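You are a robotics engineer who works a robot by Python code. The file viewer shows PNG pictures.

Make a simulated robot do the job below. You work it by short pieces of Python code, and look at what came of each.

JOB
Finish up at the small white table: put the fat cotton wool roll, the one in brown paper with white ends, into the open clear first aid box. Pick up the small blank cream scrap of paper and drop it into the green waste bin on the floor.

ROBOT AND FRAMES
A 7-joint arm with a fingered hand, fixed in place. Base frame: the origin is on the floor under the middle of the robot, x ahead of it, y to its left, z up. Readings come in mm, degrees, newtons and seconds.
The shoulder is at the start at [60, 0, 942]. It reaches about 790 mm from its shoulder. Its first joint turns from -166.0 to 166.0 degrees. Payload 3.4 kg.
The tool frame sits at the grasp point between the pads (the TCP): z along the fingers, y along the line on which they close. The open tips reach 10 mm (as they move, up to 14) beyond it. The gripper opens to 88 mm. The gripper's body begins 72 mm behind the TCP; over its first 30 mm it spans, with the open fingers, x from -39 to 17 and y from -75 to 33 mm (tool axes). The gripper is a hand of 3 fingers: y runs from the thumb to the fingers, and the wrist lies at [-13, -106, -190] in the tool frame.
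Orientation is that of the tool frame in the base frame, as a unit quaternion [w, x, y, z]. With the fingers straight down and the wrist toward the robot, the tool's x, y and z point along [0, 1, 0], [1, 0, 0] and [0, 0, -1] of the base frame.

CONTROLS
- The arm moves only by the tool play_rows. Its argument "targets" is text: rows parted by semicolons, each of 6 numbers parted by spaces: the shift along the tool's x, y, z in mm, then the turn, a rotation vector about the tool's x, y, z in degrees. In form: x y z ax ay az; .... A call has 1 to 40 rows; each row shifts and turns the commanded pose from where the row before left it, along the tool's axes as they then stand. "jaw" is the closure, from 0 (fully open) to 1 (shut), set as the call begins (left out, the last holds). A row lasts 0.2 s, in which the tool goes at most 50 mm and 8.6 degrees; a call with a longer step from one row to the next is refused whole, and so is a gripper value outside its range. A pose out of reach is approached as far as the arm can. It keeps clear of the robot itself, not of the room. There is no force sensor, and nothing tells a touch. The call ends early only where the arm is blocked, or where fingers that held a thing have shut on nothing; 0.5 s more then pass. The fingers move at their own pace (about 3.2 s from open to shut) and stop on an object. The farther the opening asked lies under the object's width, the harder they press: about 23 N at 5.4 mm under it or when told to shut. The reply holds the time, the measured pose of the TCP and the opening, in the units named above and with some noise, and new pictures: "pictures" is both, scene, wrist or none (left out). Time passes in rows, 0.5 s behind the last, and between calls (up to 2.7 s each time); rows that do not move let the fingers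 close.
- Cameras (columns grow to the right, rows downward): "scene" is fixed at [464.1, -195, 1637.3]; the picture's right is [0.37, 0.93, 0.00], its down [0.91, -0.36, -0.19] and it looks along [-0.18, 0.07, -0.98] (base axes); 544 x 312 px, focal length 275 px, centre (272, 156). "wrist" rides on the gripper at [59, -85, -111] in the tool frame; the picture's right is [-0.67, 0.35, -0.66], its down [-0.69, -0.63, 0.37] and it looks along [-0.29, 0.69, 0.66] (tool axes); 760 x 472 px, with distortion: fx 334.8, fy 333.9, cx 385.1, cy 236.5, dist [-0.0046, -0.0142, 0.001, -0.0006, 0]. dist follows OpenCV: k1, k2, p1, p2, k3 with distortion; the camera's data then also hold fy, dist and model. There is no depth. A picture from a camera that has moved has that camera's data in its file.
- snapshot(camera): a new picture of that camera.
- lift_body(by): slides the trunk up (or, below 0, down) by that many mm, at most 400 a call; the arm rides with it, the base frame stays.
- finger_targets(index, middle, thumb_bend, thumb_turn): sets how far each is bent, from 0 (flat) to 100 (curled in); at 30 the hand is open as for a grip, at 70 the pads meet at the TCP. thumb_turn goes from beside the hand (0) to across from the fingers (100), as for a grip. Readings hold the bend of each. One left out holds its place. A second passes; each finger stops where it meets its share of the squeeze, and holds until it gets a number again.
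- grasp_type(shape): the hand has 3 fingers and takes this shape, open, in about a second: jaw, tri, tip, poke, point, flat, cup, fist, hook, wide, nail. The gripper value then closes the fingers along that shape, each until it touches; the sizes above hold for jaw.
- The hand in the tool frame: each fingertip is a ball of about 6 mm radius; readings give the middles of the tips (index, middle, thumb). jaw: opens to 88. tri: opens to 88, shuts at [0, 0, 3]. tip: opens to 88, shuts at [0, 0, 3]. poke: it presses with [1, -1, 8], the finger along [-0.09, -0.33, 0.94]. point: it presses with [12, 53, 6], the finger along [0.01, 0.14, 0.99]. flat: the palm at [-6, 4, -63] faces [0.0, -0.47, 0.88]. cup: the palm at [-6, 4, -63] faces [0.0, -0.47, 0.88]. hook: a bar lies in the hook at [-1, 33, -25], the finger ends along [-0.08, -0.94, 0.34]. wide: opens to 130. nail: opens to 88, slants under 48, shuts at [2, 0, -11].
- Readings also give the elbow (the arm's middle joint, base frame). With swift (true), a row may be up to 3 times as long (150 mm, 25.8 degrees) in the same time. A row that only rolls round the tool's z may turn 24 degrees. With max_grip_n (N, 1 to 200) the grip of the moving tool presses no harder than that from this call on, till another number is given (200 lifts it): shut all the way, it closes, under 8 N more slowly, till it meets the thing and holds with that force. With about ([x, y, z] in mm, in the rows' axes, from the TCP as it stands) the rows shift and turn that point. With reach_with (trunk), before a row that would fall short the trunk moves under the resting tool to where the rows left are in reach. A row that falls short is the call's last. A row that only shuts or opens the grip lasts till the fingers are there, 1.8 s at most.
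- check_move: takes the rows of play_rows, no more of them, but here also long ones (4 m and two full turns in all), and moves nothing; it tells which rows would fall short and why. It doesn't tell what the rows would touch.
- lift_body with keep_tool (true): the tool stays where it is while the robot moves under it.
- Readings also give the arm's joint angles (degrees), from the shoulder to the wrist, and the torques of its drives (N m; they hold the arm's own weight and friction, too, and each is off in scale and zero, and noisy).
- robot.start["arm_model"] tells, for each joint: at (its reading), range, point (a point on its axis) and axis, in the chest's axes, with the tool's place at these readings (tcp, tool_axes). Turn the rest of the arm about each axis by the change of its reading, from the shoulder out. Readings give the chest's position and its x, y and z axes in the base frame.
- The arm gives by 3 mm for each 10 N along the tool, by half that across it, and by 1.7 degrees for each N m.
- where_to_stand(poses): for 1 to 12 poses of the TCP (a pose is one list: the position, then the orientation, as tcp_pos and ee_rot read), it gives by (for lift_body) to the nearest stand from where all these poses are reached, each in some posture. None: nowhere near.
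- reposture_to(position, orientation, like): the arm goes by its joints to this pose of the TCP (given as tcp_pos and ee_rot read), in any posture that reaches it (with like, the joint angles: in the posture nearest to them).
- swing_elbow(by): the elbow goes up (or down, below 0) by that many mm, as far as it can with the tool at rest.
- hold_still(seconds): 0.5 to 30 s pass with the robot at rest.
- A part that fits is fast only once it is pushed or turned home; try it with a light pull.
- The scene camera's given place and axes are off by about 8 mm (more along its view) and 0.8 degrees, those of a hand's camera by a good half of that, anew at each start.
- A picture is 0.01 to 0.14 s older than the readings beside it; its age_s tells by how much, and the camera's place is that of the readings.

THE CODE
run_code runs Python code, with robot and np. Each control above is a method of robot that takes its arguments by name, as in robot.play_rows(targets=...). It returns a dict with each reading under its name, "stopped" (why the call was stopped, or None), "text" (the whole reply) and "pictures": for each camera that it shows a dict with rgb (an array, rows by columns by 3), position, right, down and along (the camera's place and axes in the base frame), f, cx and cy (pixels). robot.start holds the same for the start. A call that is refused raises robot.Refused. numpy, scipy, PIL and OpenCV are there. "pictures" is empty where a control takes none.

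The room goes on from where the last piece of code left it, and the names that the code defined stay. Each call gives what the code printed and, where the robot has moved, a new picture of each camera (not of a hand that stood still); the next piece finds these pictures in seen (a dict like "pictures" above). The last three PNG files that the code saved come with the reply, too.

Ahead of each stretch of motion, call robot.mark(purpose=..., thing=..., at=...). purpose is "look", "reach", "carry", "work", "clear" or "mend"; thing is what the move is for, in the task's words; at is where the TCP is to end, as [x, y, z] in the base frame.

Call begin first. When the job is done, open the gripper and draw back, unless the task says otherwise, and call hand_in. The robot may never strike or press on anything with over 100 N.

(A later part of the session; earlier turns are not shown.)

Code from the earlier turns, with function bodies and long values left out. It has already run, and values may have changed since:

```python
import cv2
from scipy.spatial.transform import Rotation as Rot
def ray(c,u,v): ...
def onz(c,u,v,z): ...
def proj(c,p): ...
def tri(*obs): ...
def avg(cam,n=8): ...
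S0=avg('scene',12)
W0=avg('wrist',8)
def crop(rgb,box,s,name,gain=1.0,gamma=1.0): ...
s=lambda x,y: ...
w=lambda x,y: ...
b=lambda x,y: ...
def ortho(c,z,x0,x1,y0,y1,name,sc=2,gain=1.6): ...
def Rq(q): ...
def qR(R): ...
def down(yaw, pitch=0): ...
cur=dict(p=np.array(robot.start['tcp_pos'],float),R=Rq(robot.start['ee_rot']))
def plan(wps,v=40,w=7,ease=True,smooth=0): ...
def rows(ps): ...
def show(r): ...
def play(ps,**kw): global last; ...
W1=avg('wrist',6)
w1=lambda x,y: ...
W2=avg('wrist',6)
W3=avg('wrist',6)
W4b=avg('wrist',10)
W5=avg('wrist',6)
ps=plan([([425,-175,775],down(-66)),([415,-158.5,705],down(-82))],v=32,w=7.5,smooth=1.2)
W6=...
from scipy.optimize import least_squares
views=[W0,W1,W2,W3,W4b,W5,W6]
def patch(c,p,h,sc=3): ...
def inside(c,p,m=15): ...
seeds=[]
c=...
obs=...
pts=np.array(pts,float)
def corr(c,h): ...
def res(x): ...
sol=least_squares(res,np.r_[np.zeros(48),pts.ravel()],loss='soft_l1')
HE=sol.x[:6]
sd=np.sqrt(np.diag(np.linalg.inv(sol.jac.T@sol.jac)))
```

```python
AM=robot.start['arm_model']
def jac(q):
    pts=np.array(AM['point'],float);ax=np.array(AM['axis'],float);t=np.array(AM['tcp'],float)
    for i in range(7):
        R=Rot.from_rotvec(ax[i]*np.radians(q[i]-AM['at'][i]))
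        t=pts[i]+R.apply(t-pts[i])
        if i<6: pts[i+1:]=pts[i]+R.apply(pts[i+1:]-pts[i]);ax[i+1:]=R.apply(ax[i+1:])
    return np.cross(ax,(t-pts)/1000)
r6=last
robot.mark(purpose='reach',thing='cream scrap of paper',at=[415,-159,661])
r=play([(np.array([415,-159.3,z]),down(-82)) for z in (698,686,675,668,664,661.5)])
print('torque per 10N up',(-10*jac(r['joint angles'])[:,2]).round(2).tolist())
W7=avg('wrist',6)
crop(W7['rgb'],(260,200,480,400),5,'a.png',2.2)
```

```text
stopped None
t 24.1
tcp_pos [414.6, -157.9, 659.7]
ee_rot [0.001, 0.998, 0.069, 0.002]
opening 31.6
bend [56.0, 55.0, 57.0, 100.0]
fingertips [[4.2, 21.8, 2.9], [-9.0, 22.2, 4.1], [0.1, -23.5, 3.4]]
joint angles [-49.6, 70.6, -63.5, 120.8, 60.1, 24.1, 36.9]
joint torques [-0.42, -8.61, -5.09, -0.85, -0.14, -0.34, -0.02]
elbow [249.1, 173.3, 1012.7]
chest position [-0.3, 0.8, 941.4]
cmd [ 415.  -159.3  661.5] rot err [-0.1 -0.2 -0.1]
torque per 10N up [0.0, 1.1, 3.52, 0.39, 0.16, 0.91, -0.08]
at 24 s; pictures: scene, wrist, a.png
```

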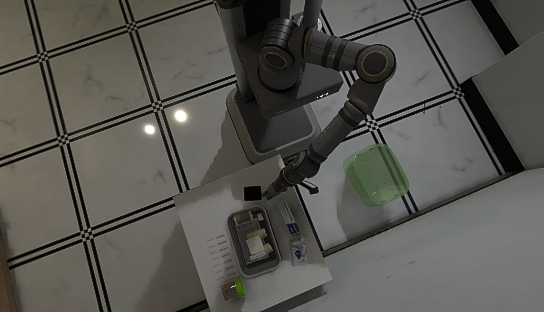

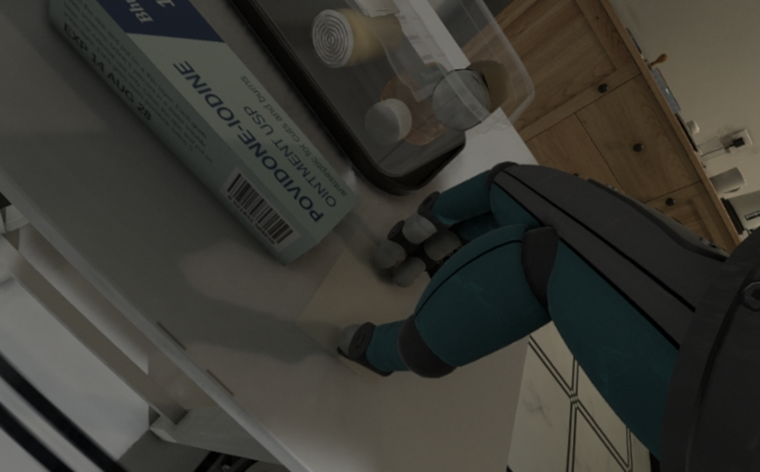

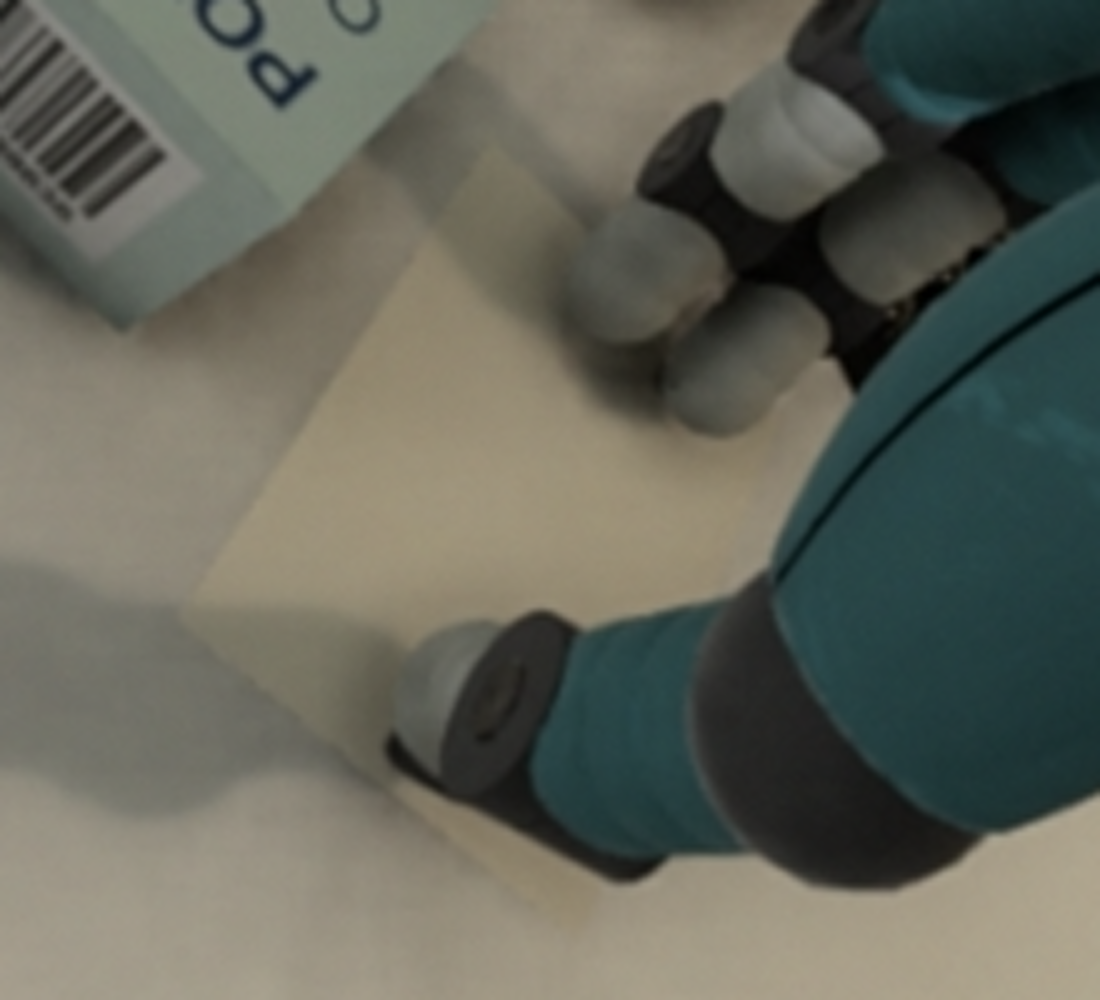

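```python
r7=last
w7=lambda x,y:(corr(W7,HE),260+(x+.5)/5-.5,200+(y+.5)/5-.5)
for a,b_,c_ in zip([(177,440),(366,526),(76,603)],[(276,289),(627,240),(315,550)],[(178,612),(490,145),(580,940)]):
    p=[480-b_[1]/6,-80-b_[0]/6,655]
    o0=(corr(W0,HE),*w(*a)[1:]);o6=(corr(W6,HE),*proj(W6,p)[0])
    print(tri(o0,o6,w7(*c_)),tri(o6,w7(*c_)))
for t in r7['fingertips']:
    p=np.array(r7['tcp_pos'])+Rq(r7['ee_rot']).apply(t)
    print(p,(proj(corr(W7,HE),p)[0]-[260,200]+.5)*5)
A=np.hstack([W6['rgb'][215:385,320:450],W7['rgb'][215:385,320:450]])
crop(A,(0,0,260,170),5,'a.png',2.3)
```

```text
(array([ 431.8, -126.4,  649.9]), [0.5, 0.6, 1.0]) (array([ 431.8, -126.8,  649.5]), [0.8, 0.8])
(array([ 440.1, -184.7,  651.6]), [0.1, 0.7, 0.6]) (array([ 439.5, -188.1,  647.7]), [0.5, 0.5])
(array([ 388. , -131.7,  652.5]), [0.2, 0.4, 0.3]) (array([ 386.2, -133.2,  649.1]), [0.2, 0.2])
[ 421.8 -178.9  656.9] [616.6 299.6]
[ 408.8 -181.1  655.6] [697.4 386.1]
[ 411.5 -134.6  656.2] [449.4 714.2]
at 24 s; pictures: a.png
```

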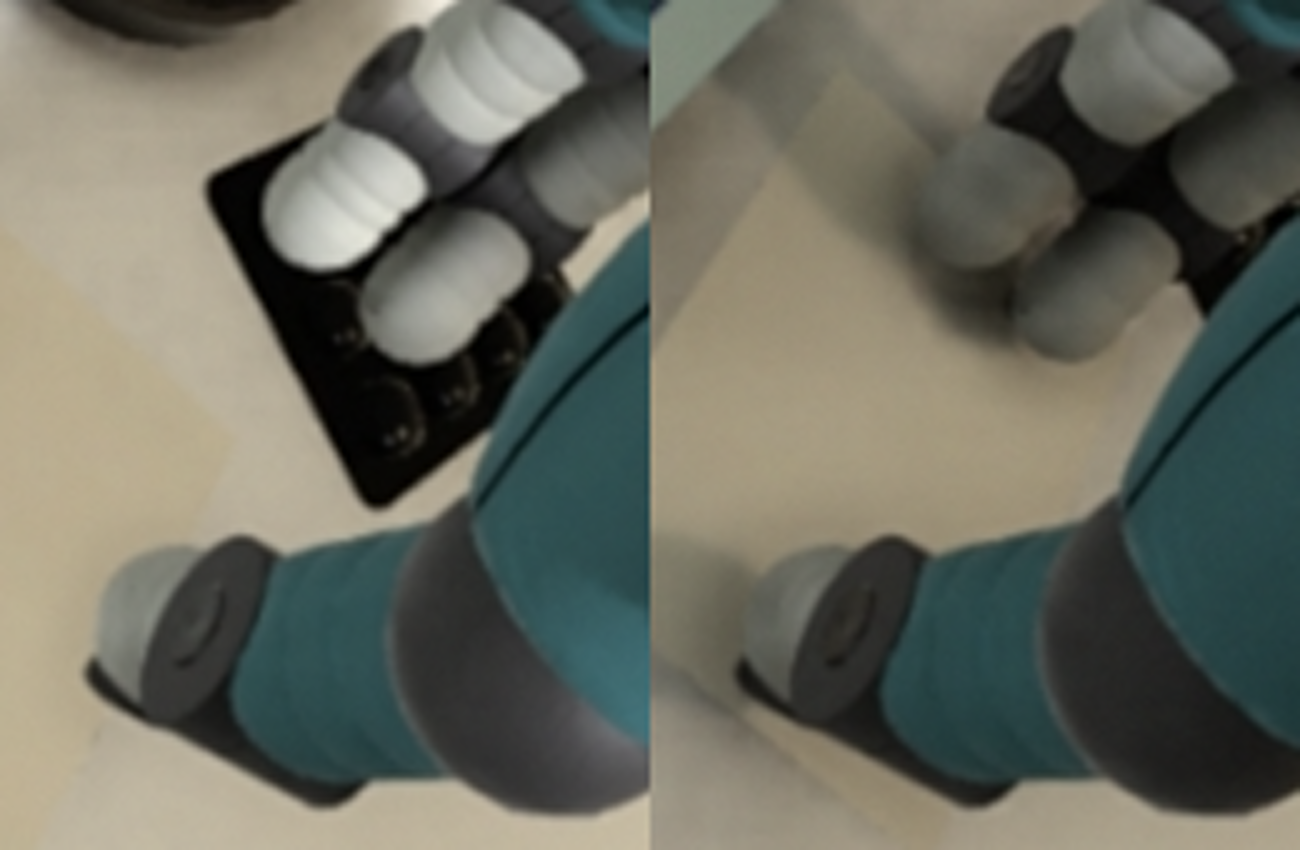

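```python
robot.mark(purpose='reach',thing='cream scrap of paper',at=[415,-159,659])
r=play([(np.array([415,-159.5,659.3]),down(-82))])
r=play([(cur['p'],cur['R'])],jaw=1,max_grip_n=15)
W8=avg('wrist',6)
crop(W8['rgb'],(260,200,480,400),5,'a.png',2.2)
```

```text
stopped None
t 24.6
tcp_pos [416.6, -159.0, 660.3]
ee_rot [0.001, 0.998, 0.069, 0.002]
opening 31.5
bend [56.0, 55.0, 56.0, 100.0]
fingertips [[4.2, 21.8, 2.9], [-8.0, 22.6, 3.0], [0.1, -23.5, 3.4]]
joint angles [-49.4, 70.6, -63.3, 120.7, 60.2, 23.9, 36.8]
joint torques [0.52, -7.22, -3.29, -1.3, -0.04, -0.06, -0.06]
elbow [249.1, 173.3, 1012.7]
chest position [-0.6, 0.9, 941.5]
cmd [ 415.  -159.5  659.3] rot err [-0.1 -0.2 -0.1]
stopped None
t 26.7
tcp_pos [416.0, -157.6, 660.5]
ee_rot [0.0, 0.998, 0.069, 0.003]
opening 0.0
bend [71.0, 71.0, 70.0, 100.0]
fingertips [[5.5, 1.2, 2.4], [-10.3, 0.3, 3.3], [-1.5, -8.9, 4.7]]
joint angles [-49.4, 70.5, -63.4, 120.7, 60.1, 24.0, 36.8]
joint torques [0.3, -6.56, -2.83, -0.67, -0.03, 0.18, -0.04]
elbow [245.8, 170.1, 1013.7]
chest position [-0.6, 1.0, 941.4]
cmd [ 415.  -159.5  659.3] rot err [ 0.  -0.3 -0.1]
at 27 s; pictures: scene, wrist, a.png
```

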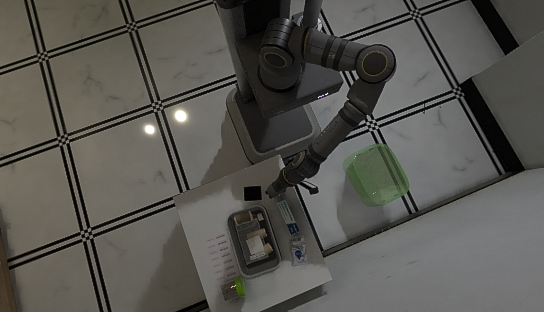

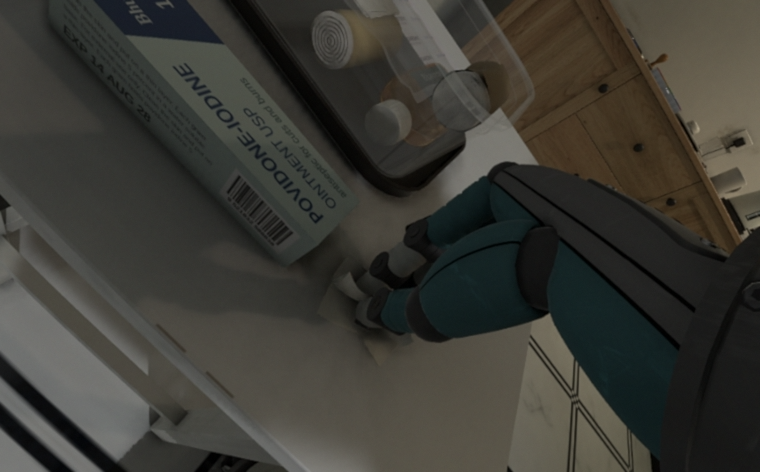

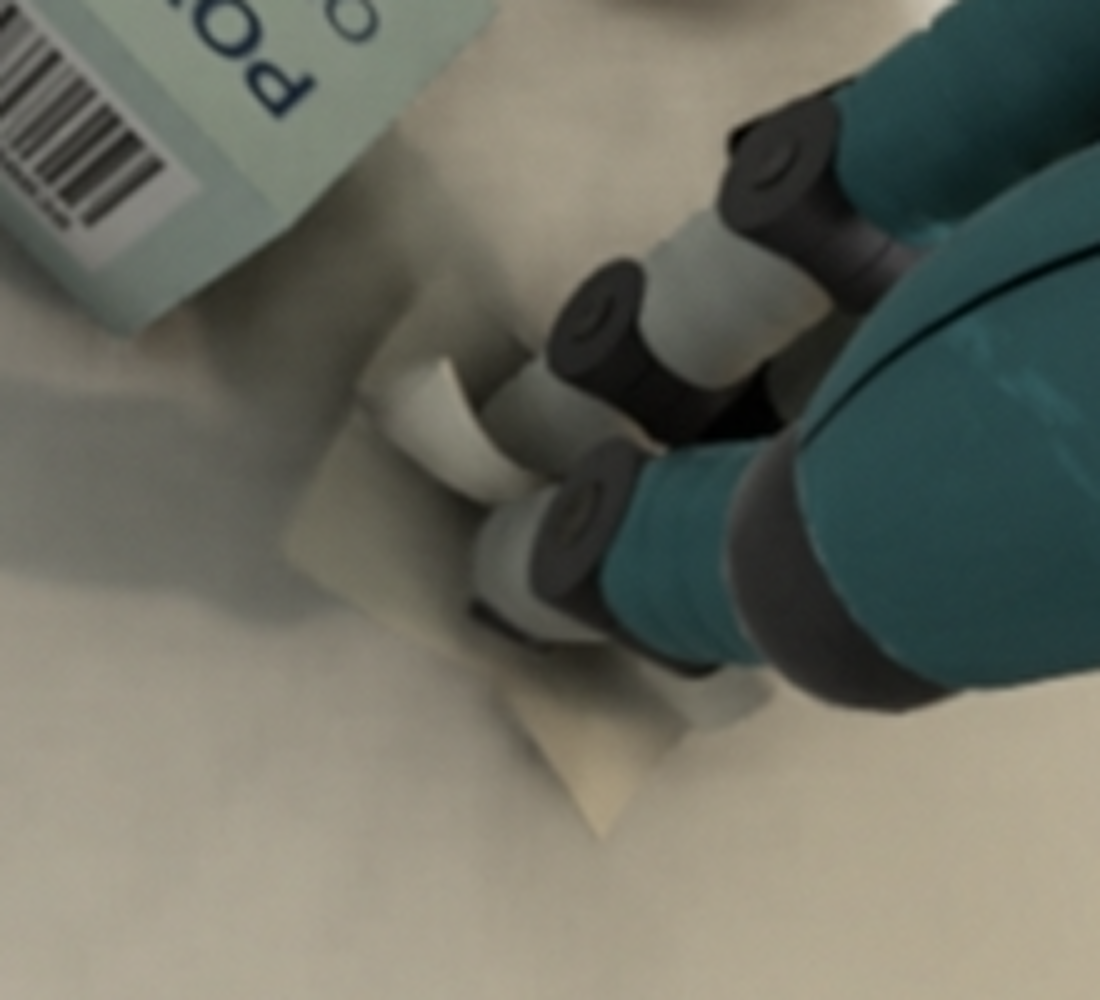

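```python
print('bin slot',tri((corr(W0,HE),118.5/4-.5,80+340.5/4-.5),b(505,655)),tri((corr(W0,HE),118.5/4-.5,80+340.5/4-.5),b(608,600)))
robot.mark(purpose='carry',thing='cream scrap of paper',at=[495,370,330])
r=play([(np.array([415,y,z]),down(a)) for y,z,a in ((-159.5,664,-82),(-159.5,673,-82),(-159.5,689,-82),(-158,709,-81),(-153,724,-80))])
W9=avg('wrist',6)
crop(W9['rgb'],(260,200,480,400),5,'a.png',2.2)
```

```text
bin slot (array([631.6, 323.6, 263.3]), [1.9, 1.9]) (array([624.5, 350.8, 285.5]), [36.2, 36.2])
stopped None
t 28.7
tcp_pos [415.3, -150.0, 723.7]
ee_rot [-0.002, 0.996, 0.086, 0.0]
opening 0.0
bend [71.0, 72.0, 70.0, 100.0]
fingertips [[6.4, -0.4, 2.9], [-10.1, -0.2, 3.5], [-2.0, -6.4, 3.8]]
joint angles [-56.6, 65.7, -74.5, 124.2, 54.5, 31.0, 34.8]
joint torques [-0.3, -7.62, -5.24, -1.78, -0.14, -0.32, -0.04]
elbow [219.6, 182.5, 1037.7]
chest position [-1.4, 2.0, 941.9]
cmd [ 415 -153  724] rot err [ 0.2  0.  -0.1]
at 29 s; pictures: scene, wrist, a.png
```

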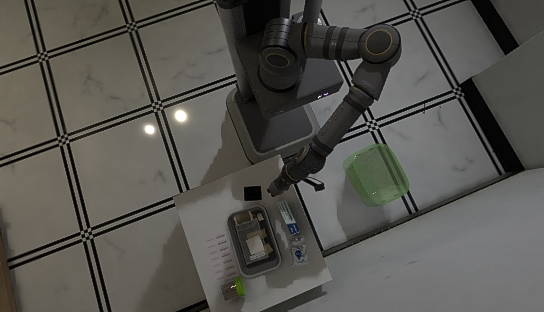

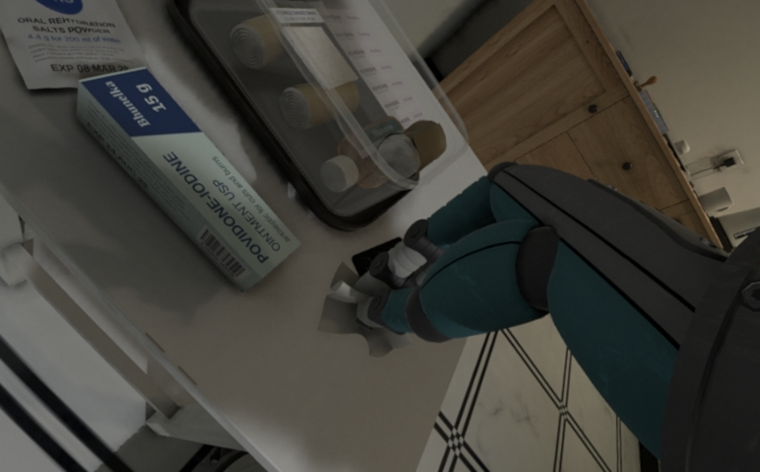

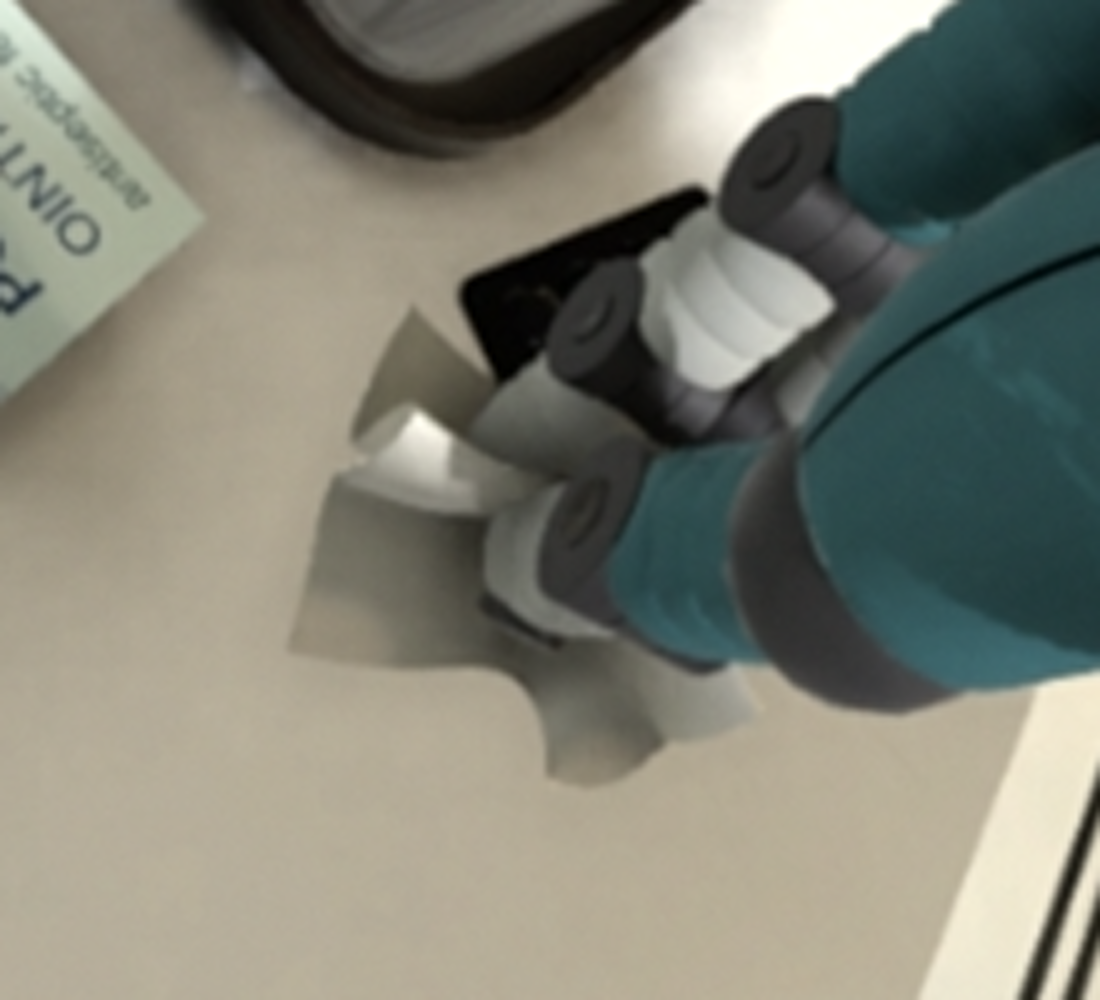

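```python
ps=plan([([430,-40,725],down(-64)),([490,372,690],down(0))],v=42,w=7.5,smooth=1.2)
c=robot.check_move(targets=rows(ps))['text'];print(c)
if c.startswith('every row'):
    robot.mark(purpose='carry',thing='cream scrap of paper',at=[490,372,310])
    r=play(ps)
    W10=avg('wrist',4);S10=avg('scene',4)
    crop(W10['rgb'],(0,0,760,472),2,'a.png',2)
    crop(S10['rgb'],(150,0,450,312),3,'b.png',1.7)
```

```text
every row is in reach
fingertips at the last pose, as now bent (base frame): [[492.0, 378.0, 687.0], [492.0, 362.0, 687.0], [485.0, 370.0, 687.0]]
stopped None
t 32.9
tcp_pos [493.0, 372.1, 689.7]
ee_rot [0.001, 0.709, 0.706, 0.0]
opening 0.0
bend [72.0, 71.0, 70.0, 100.0]
fingertips [[6.7, 0.0, 2.1], [-10.3, 2.2, 3.2], [-2.6, -6.0, 3.5]]
joint angles [-83.6, 74.5, -59.9, 77.5, 47.8, 30.8, 28.7]
joint torques [0.03, -12.72, -5.14, -2.41, -0.11, -0.36, -0.04]
elbow [118.0, 250.5, 998.1]
chest position [-0.5, 1.2, 942.8]
cmd [490. 372. 690.] rot err [-0.1 -0.1 -0.2]
at 33 s; pictures: scene, wrist, a.png, b.png
```

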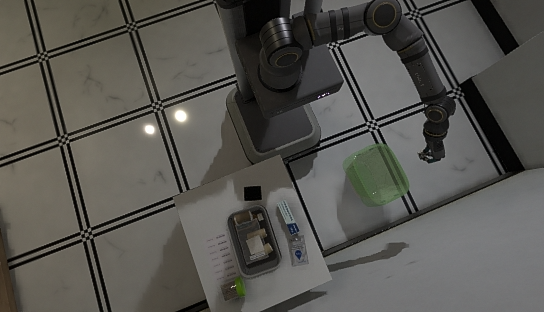

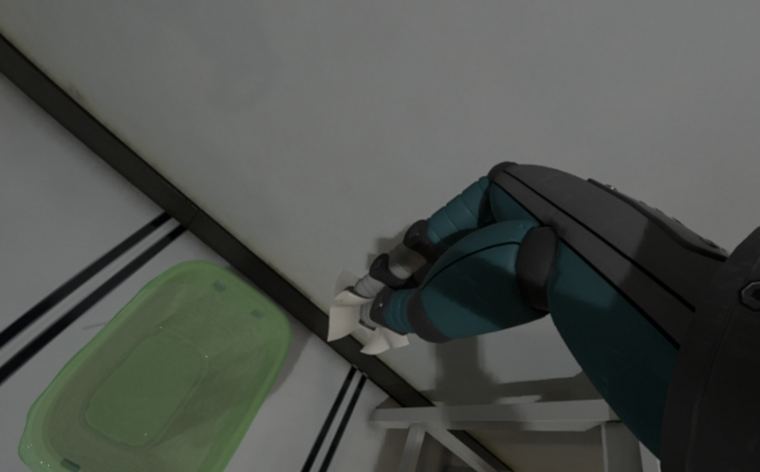

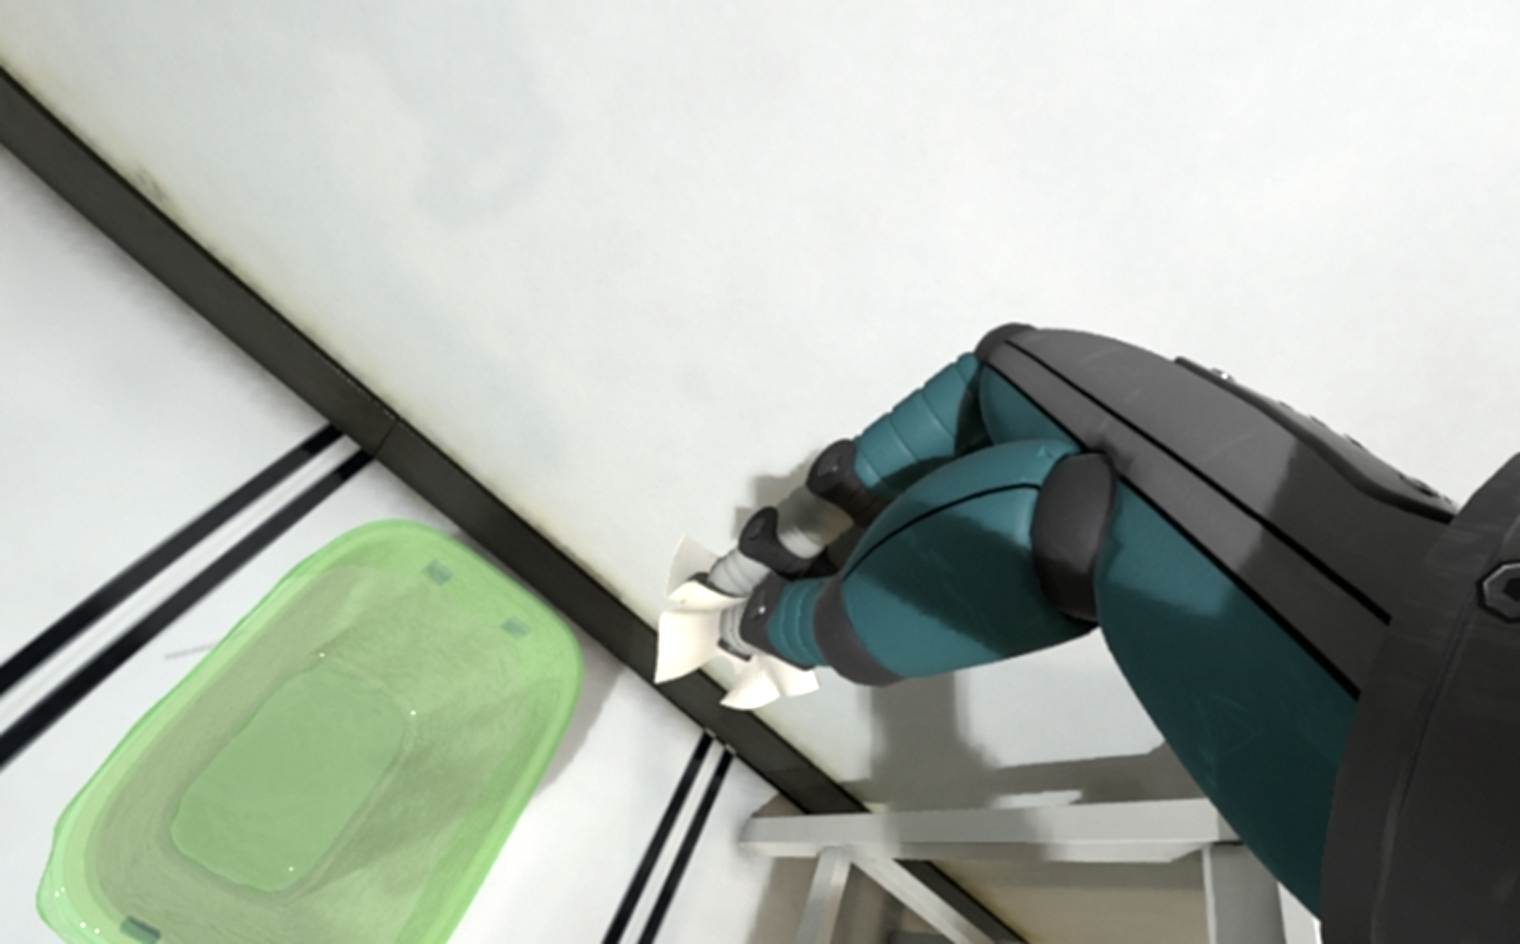

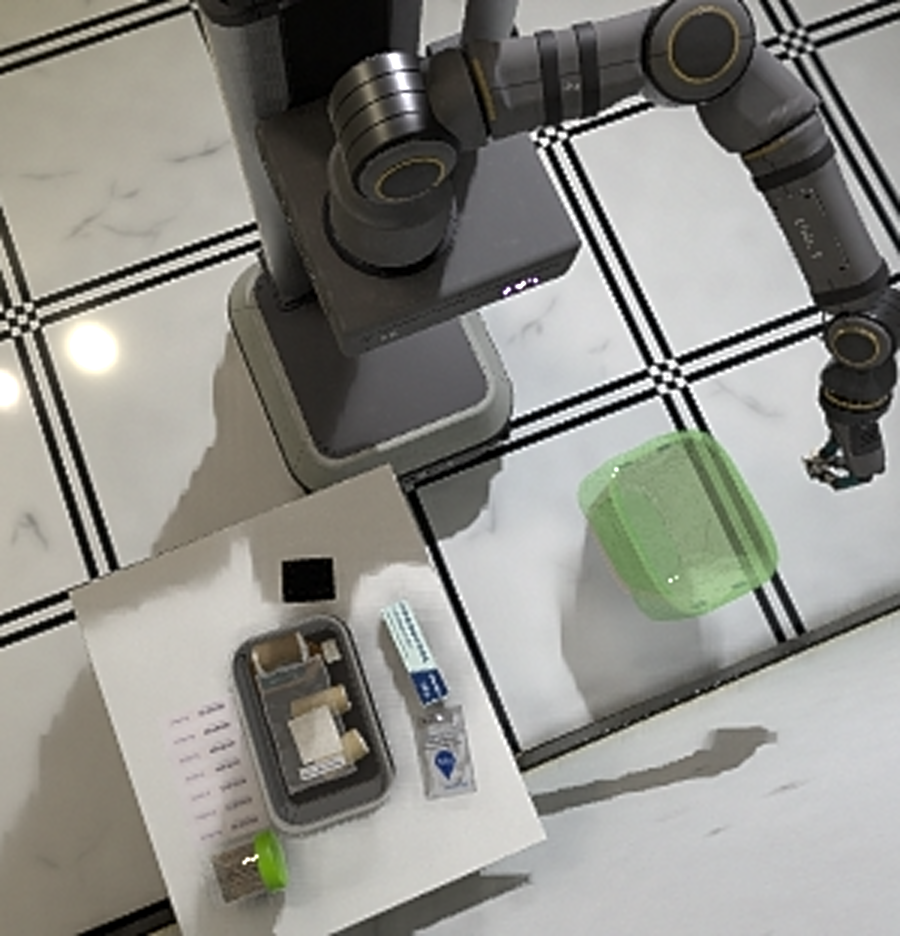

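```python
w10=lambda x,y:(corr(W10,HE),(x+.5)/2-.5,(y+.5)/2-.5)
print(tri(w10(516,628),b(505,655)),tri(w10(437,573),b(608,600)),tri(w10(140,930),b(410,235)))
print('floor mid',onz(*w10(290,780),10))
s10=lambda x,y:(S10,150+(x+.5)/3-.5,(y+.5)/3-.5)
for z in (650,750): print('plate',z,onz(*s10(350,352),z),onz(*s10(578,245),z))
ortho(corr(W10,HE),280,320,680,220,540,'a.png',gain=1.8);
```

```text
(array([631. , 326.7, 259.3]), [0.6, 0.6]) (array([625.2, 401.4, 260. ]), [0.8, 0.8]) (array([370.8, 390.3, 251.1]), [1.8, 1.8])
floor mid [494.6 359.6  10. ]
plate 650 [140.9 -90.  650. ] [114.7 234.8 650. ]
plate 750 [ 173.7 -100.7  750. ] [150.1 191.3 750. ]
at 33 s; pictures: a.png
```

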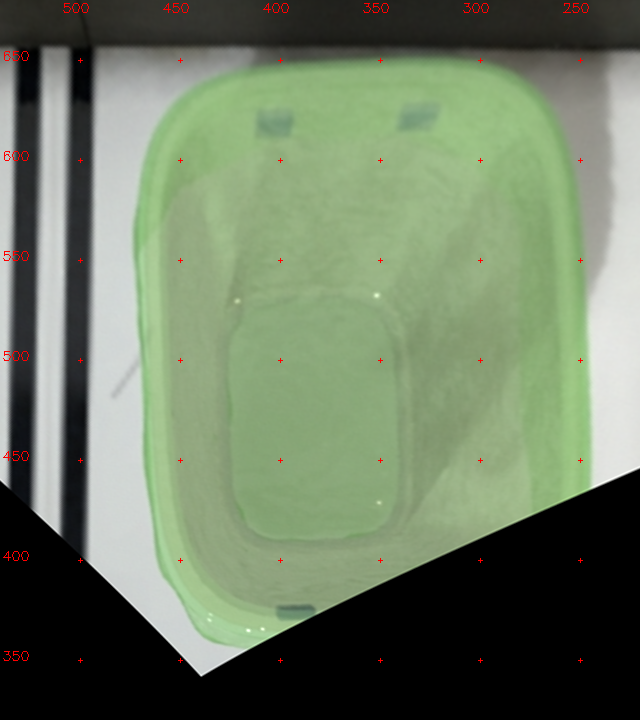

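```python
robot.mark(purpose='carry',thing='cream scrap of paper',at=[492,372,300])
r=robot.lift_body(by=-390);cur['p']=cur['p']+[0,0,-390];show(r)
W11=avg('wrist',4)
crop(W11['rgb'],(0,0,760,472),2,'a.png',2)
```

```text
stopped None
t 37.9
tcp_pos [493.8, 369.7, 299.9]
ee_rot [0.001, 0.709, 0.706, 0.0]
opening 0.0
bend [72.0, 71.0, 70.0, 100.0]
fingertips [[6.7, 0.0, 2.1], [-10.3, 2.2, 3.2], [-2.6, -6.0, 3.5]]
joint angles [-83.6, 74.2, -59.9, 77.6, 47.5, 30.9, 28.8]
joint torques [0.26, -11.73, -4.73, -2.89, -0.12, -0.51, 0.02]
elbow [116.7, 248.0, 604.9]
chest position [0.4, 0.9, 551.2]
cmd [490. 372. 300.] rot err [-0.1 -0.1 -0.2]
at 38 s; pictures: scene, wrist, a.png
```

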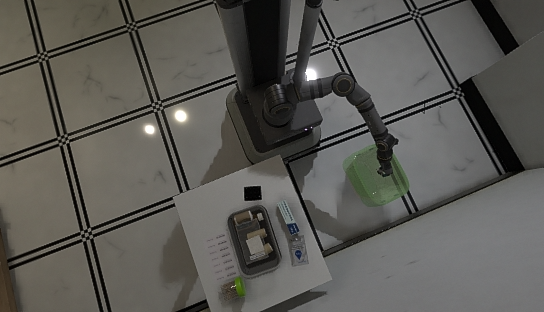

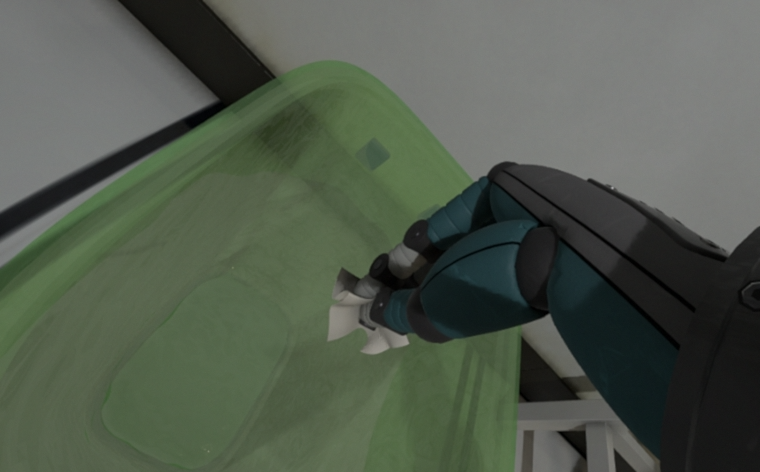

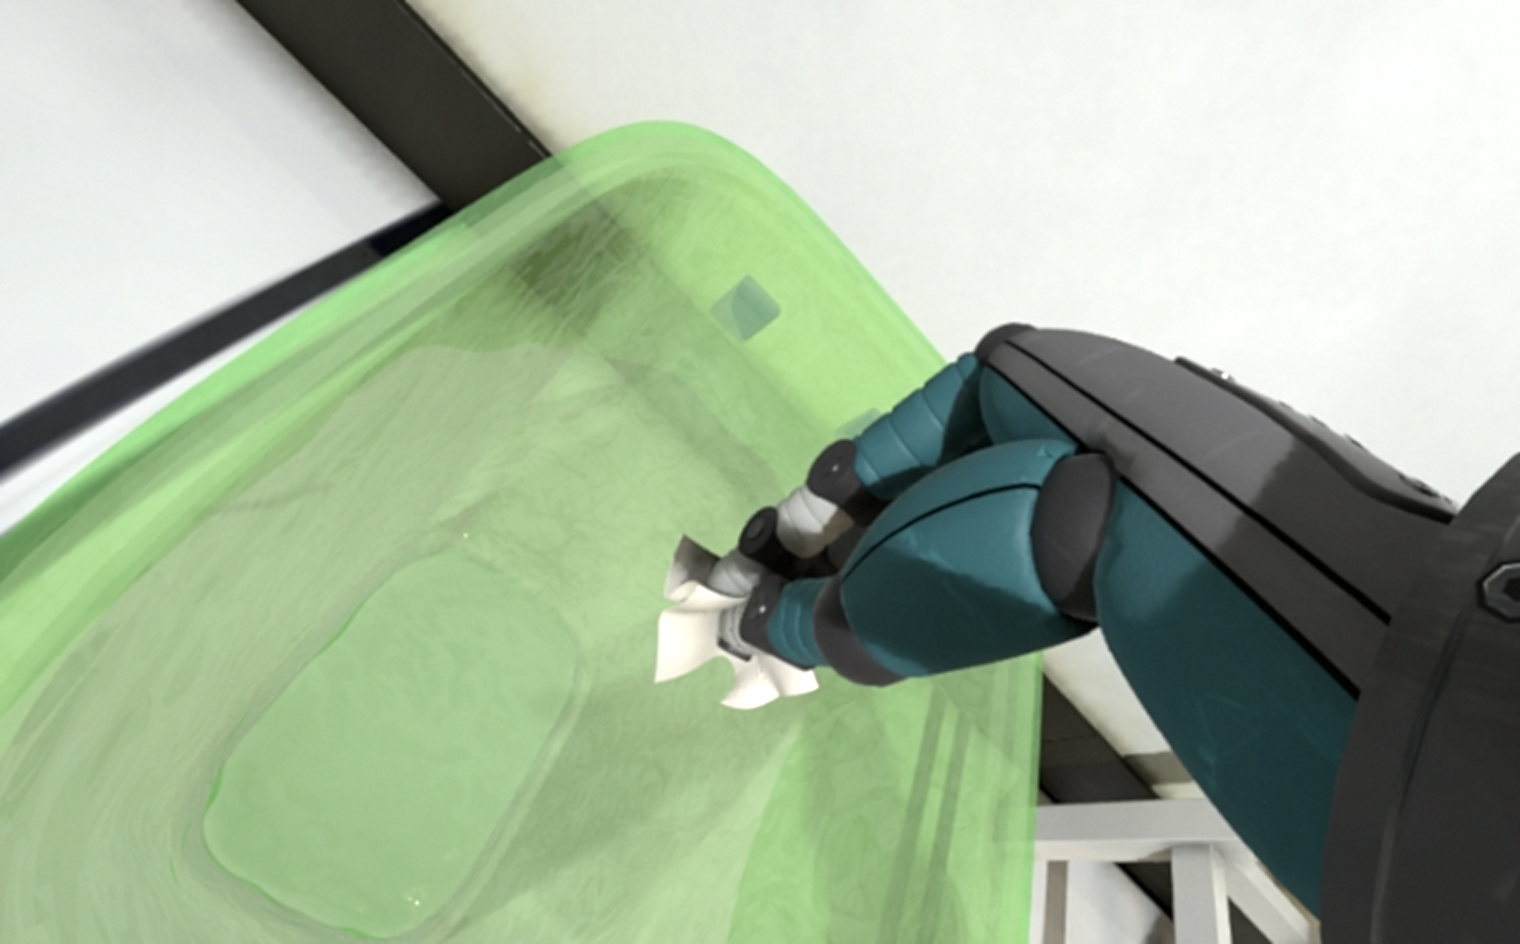

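```python
robot.mark(purpose='clear',thing='cream scrap of paper',at=[492,372,300])
r=play([(cur['p'],cur['R'])],jaw=0.4)
W12=avg('wrist',4)
crop(W12['rgb'],(0,0,760,472),2,'a.png',1.8)
```

```text
stopped None
t 39.0
tcp_pos [493.2, 371.0, 298.9]
ee_rot [0.001, 0.709, 0.706, 0.0]
opening 51.6
bend [46.0, 46.0, 49.0, 100.0]
fingertips [[4.7, 31.9, 2.4], [-8.9, 33.2, 2.9], [0.3, -33.3, 2.3]]
joint angles [-83.6, 74.3, -59.8, 77.6, 47.5, 30.8, 28.8]
joint torques [0.0, -12.23, -5.0, -2.61, -0.06, -0.45, -0.01]
elbow [116.7, 248.0, 604.9]
chest position [0.4, 0.9, 551.4]
cmd [490. 372. 300.] rot err [-0.1 -0.1 -0.2]
at 39 s; pictures: scene, wrist, a.png
```

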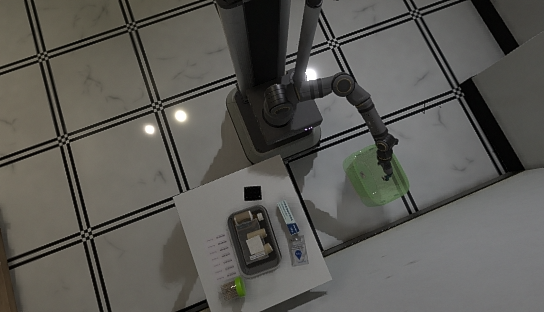

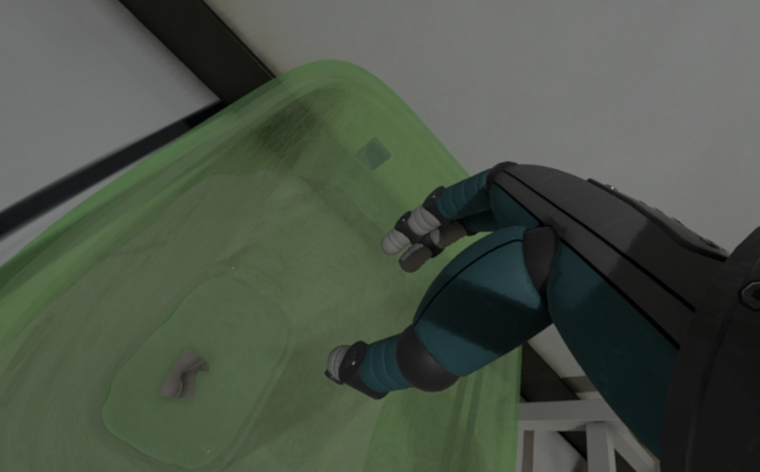

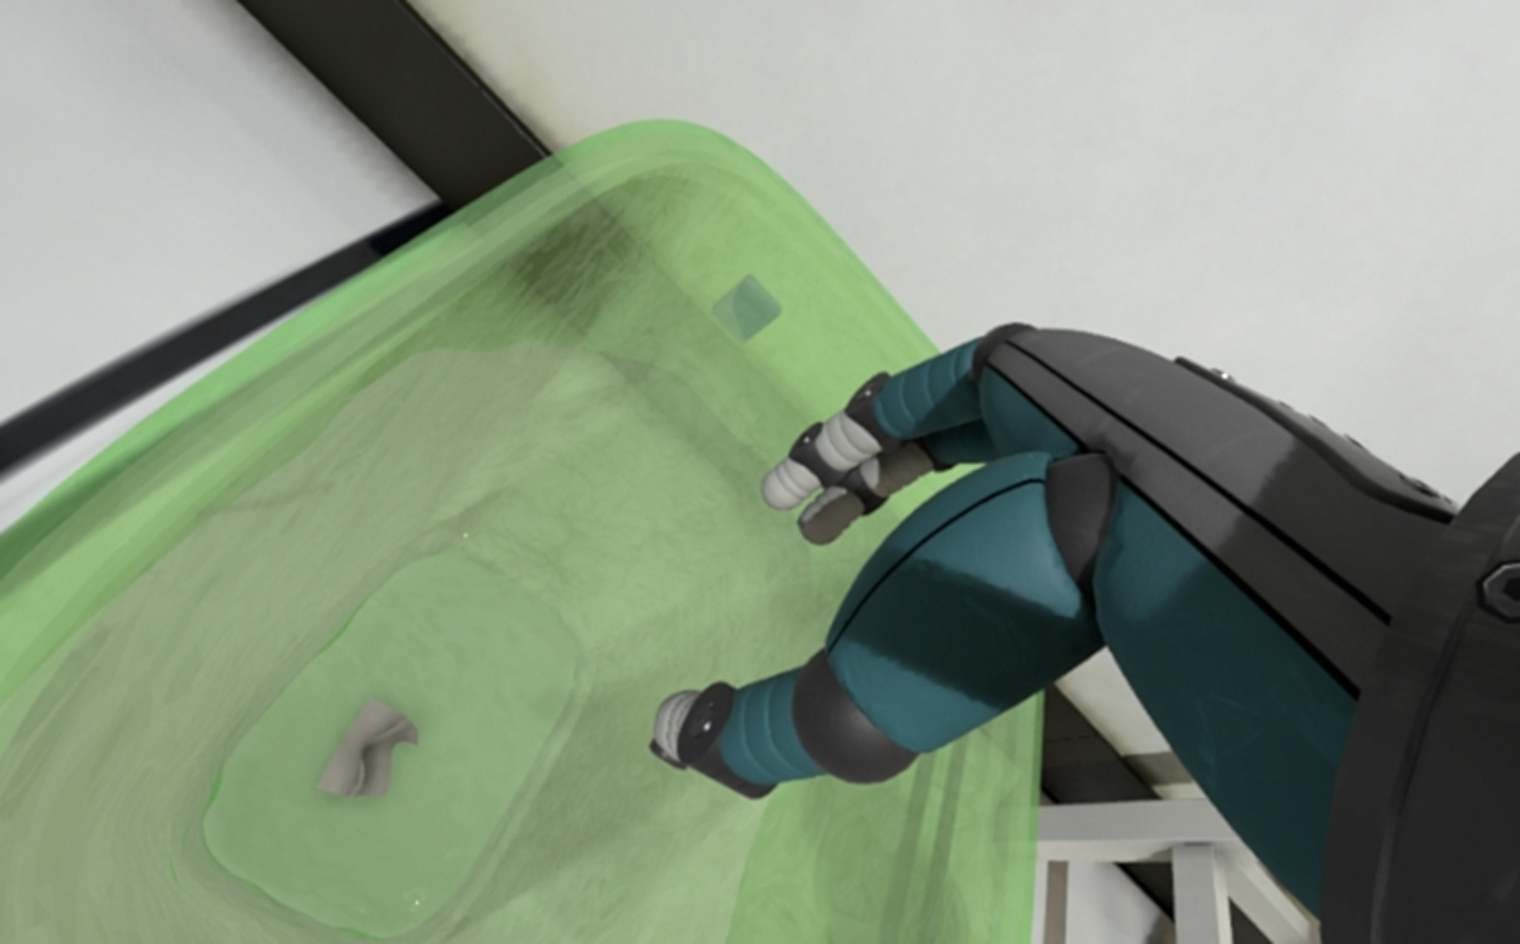

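```python
robot.mark(purpose='clear',thing='green waste bin',at=[465,360,470])
r=play(plan([([465,360,470],down(0))],v=38),jaw=0)
S13=avg('scene',10)
crop(np.hstack([S0['rgb'][170:312,170:330],S13['rgb'][170:312,170:330]]),(0,0,320,142),5,'a.png',1.6)
```

```text
stopped None
t 41.0
tcp_pos [468.1, 359.5, 470.6]
ee_rot [0.001, 0.709, 0.706, 0.0]
opening 87.0
bend [31.0, 30.0, 33.0, 97.0]
fingertips [[5.3, 47.4, 2.8], [-9.2, 50.6, 3.7], [0.1, -49.7, 1.1]]
joint angles [-94.2, 55.8, -74.3, 83.8, 38.4, 46.1, 25.8]
joint torques [0.37, -10.68, -5.06, -3.83, -0.18, -0.35, -0.02]
elbow [79.6, 221.8, 689.9]
chest position [0.3, 0.8, 551.6]
cmd [465. 360. 470.] rot err [-0.1 -0.1 -0.2]
at 41 s; pictures: scene, wrist, a.png
```

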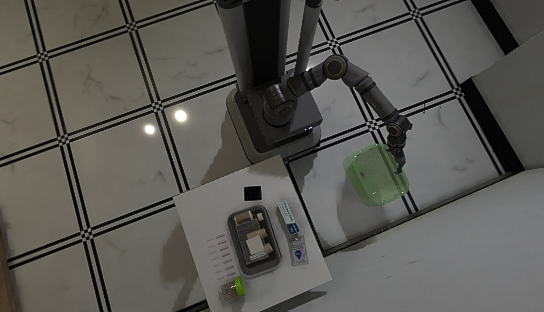

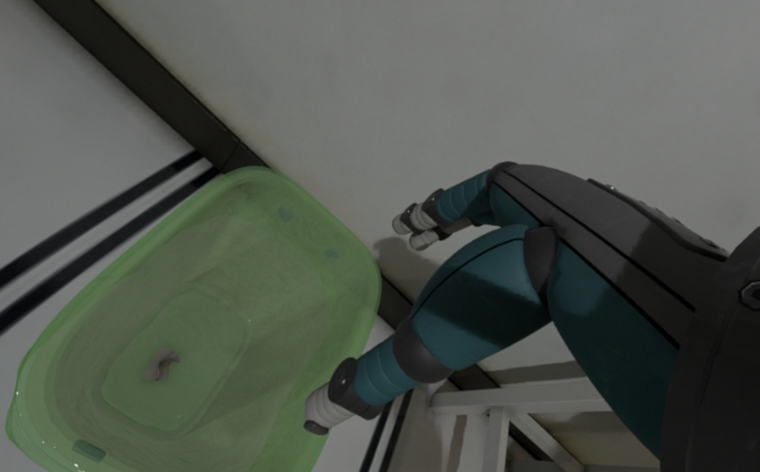

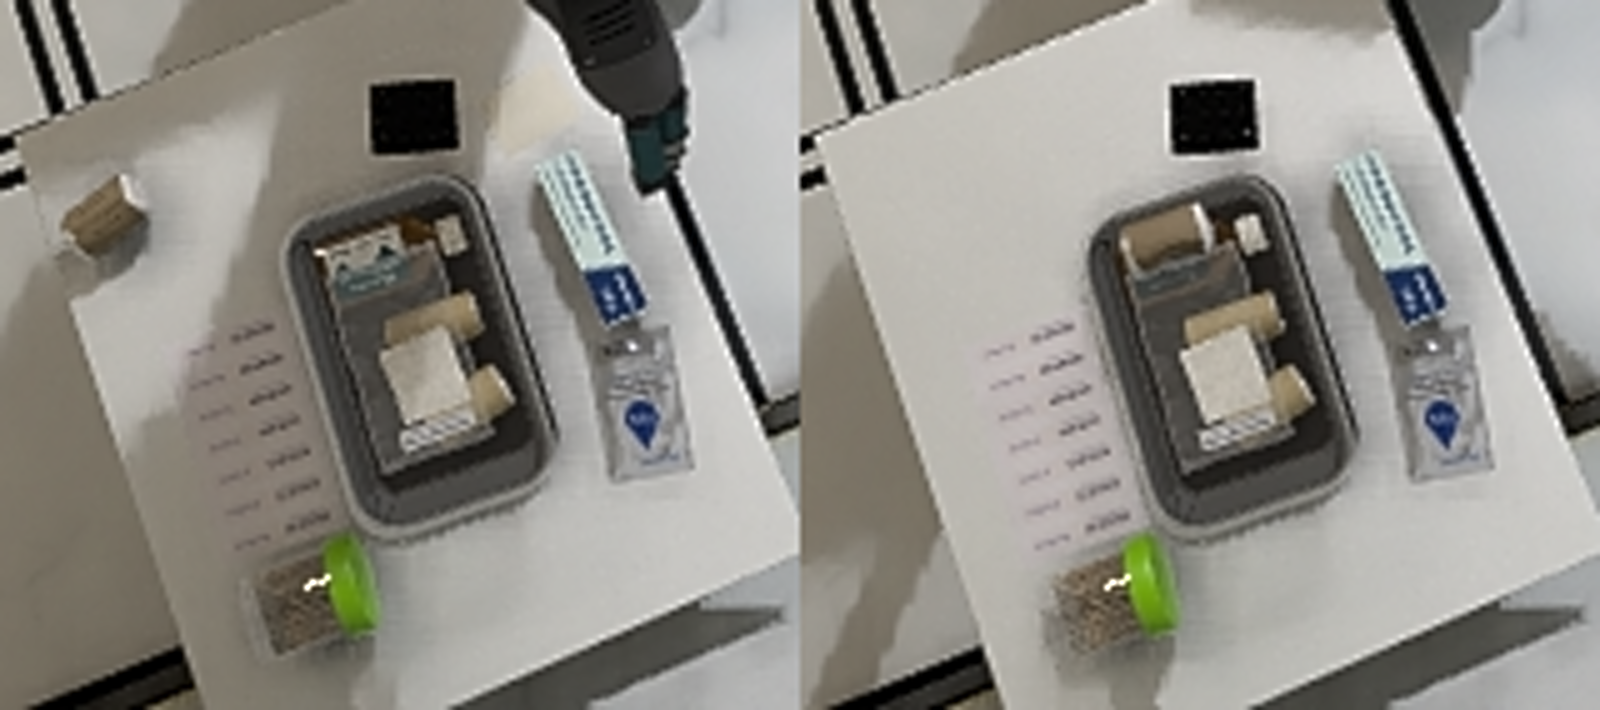

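Request:
hand_in()

```text
Handed in.
```

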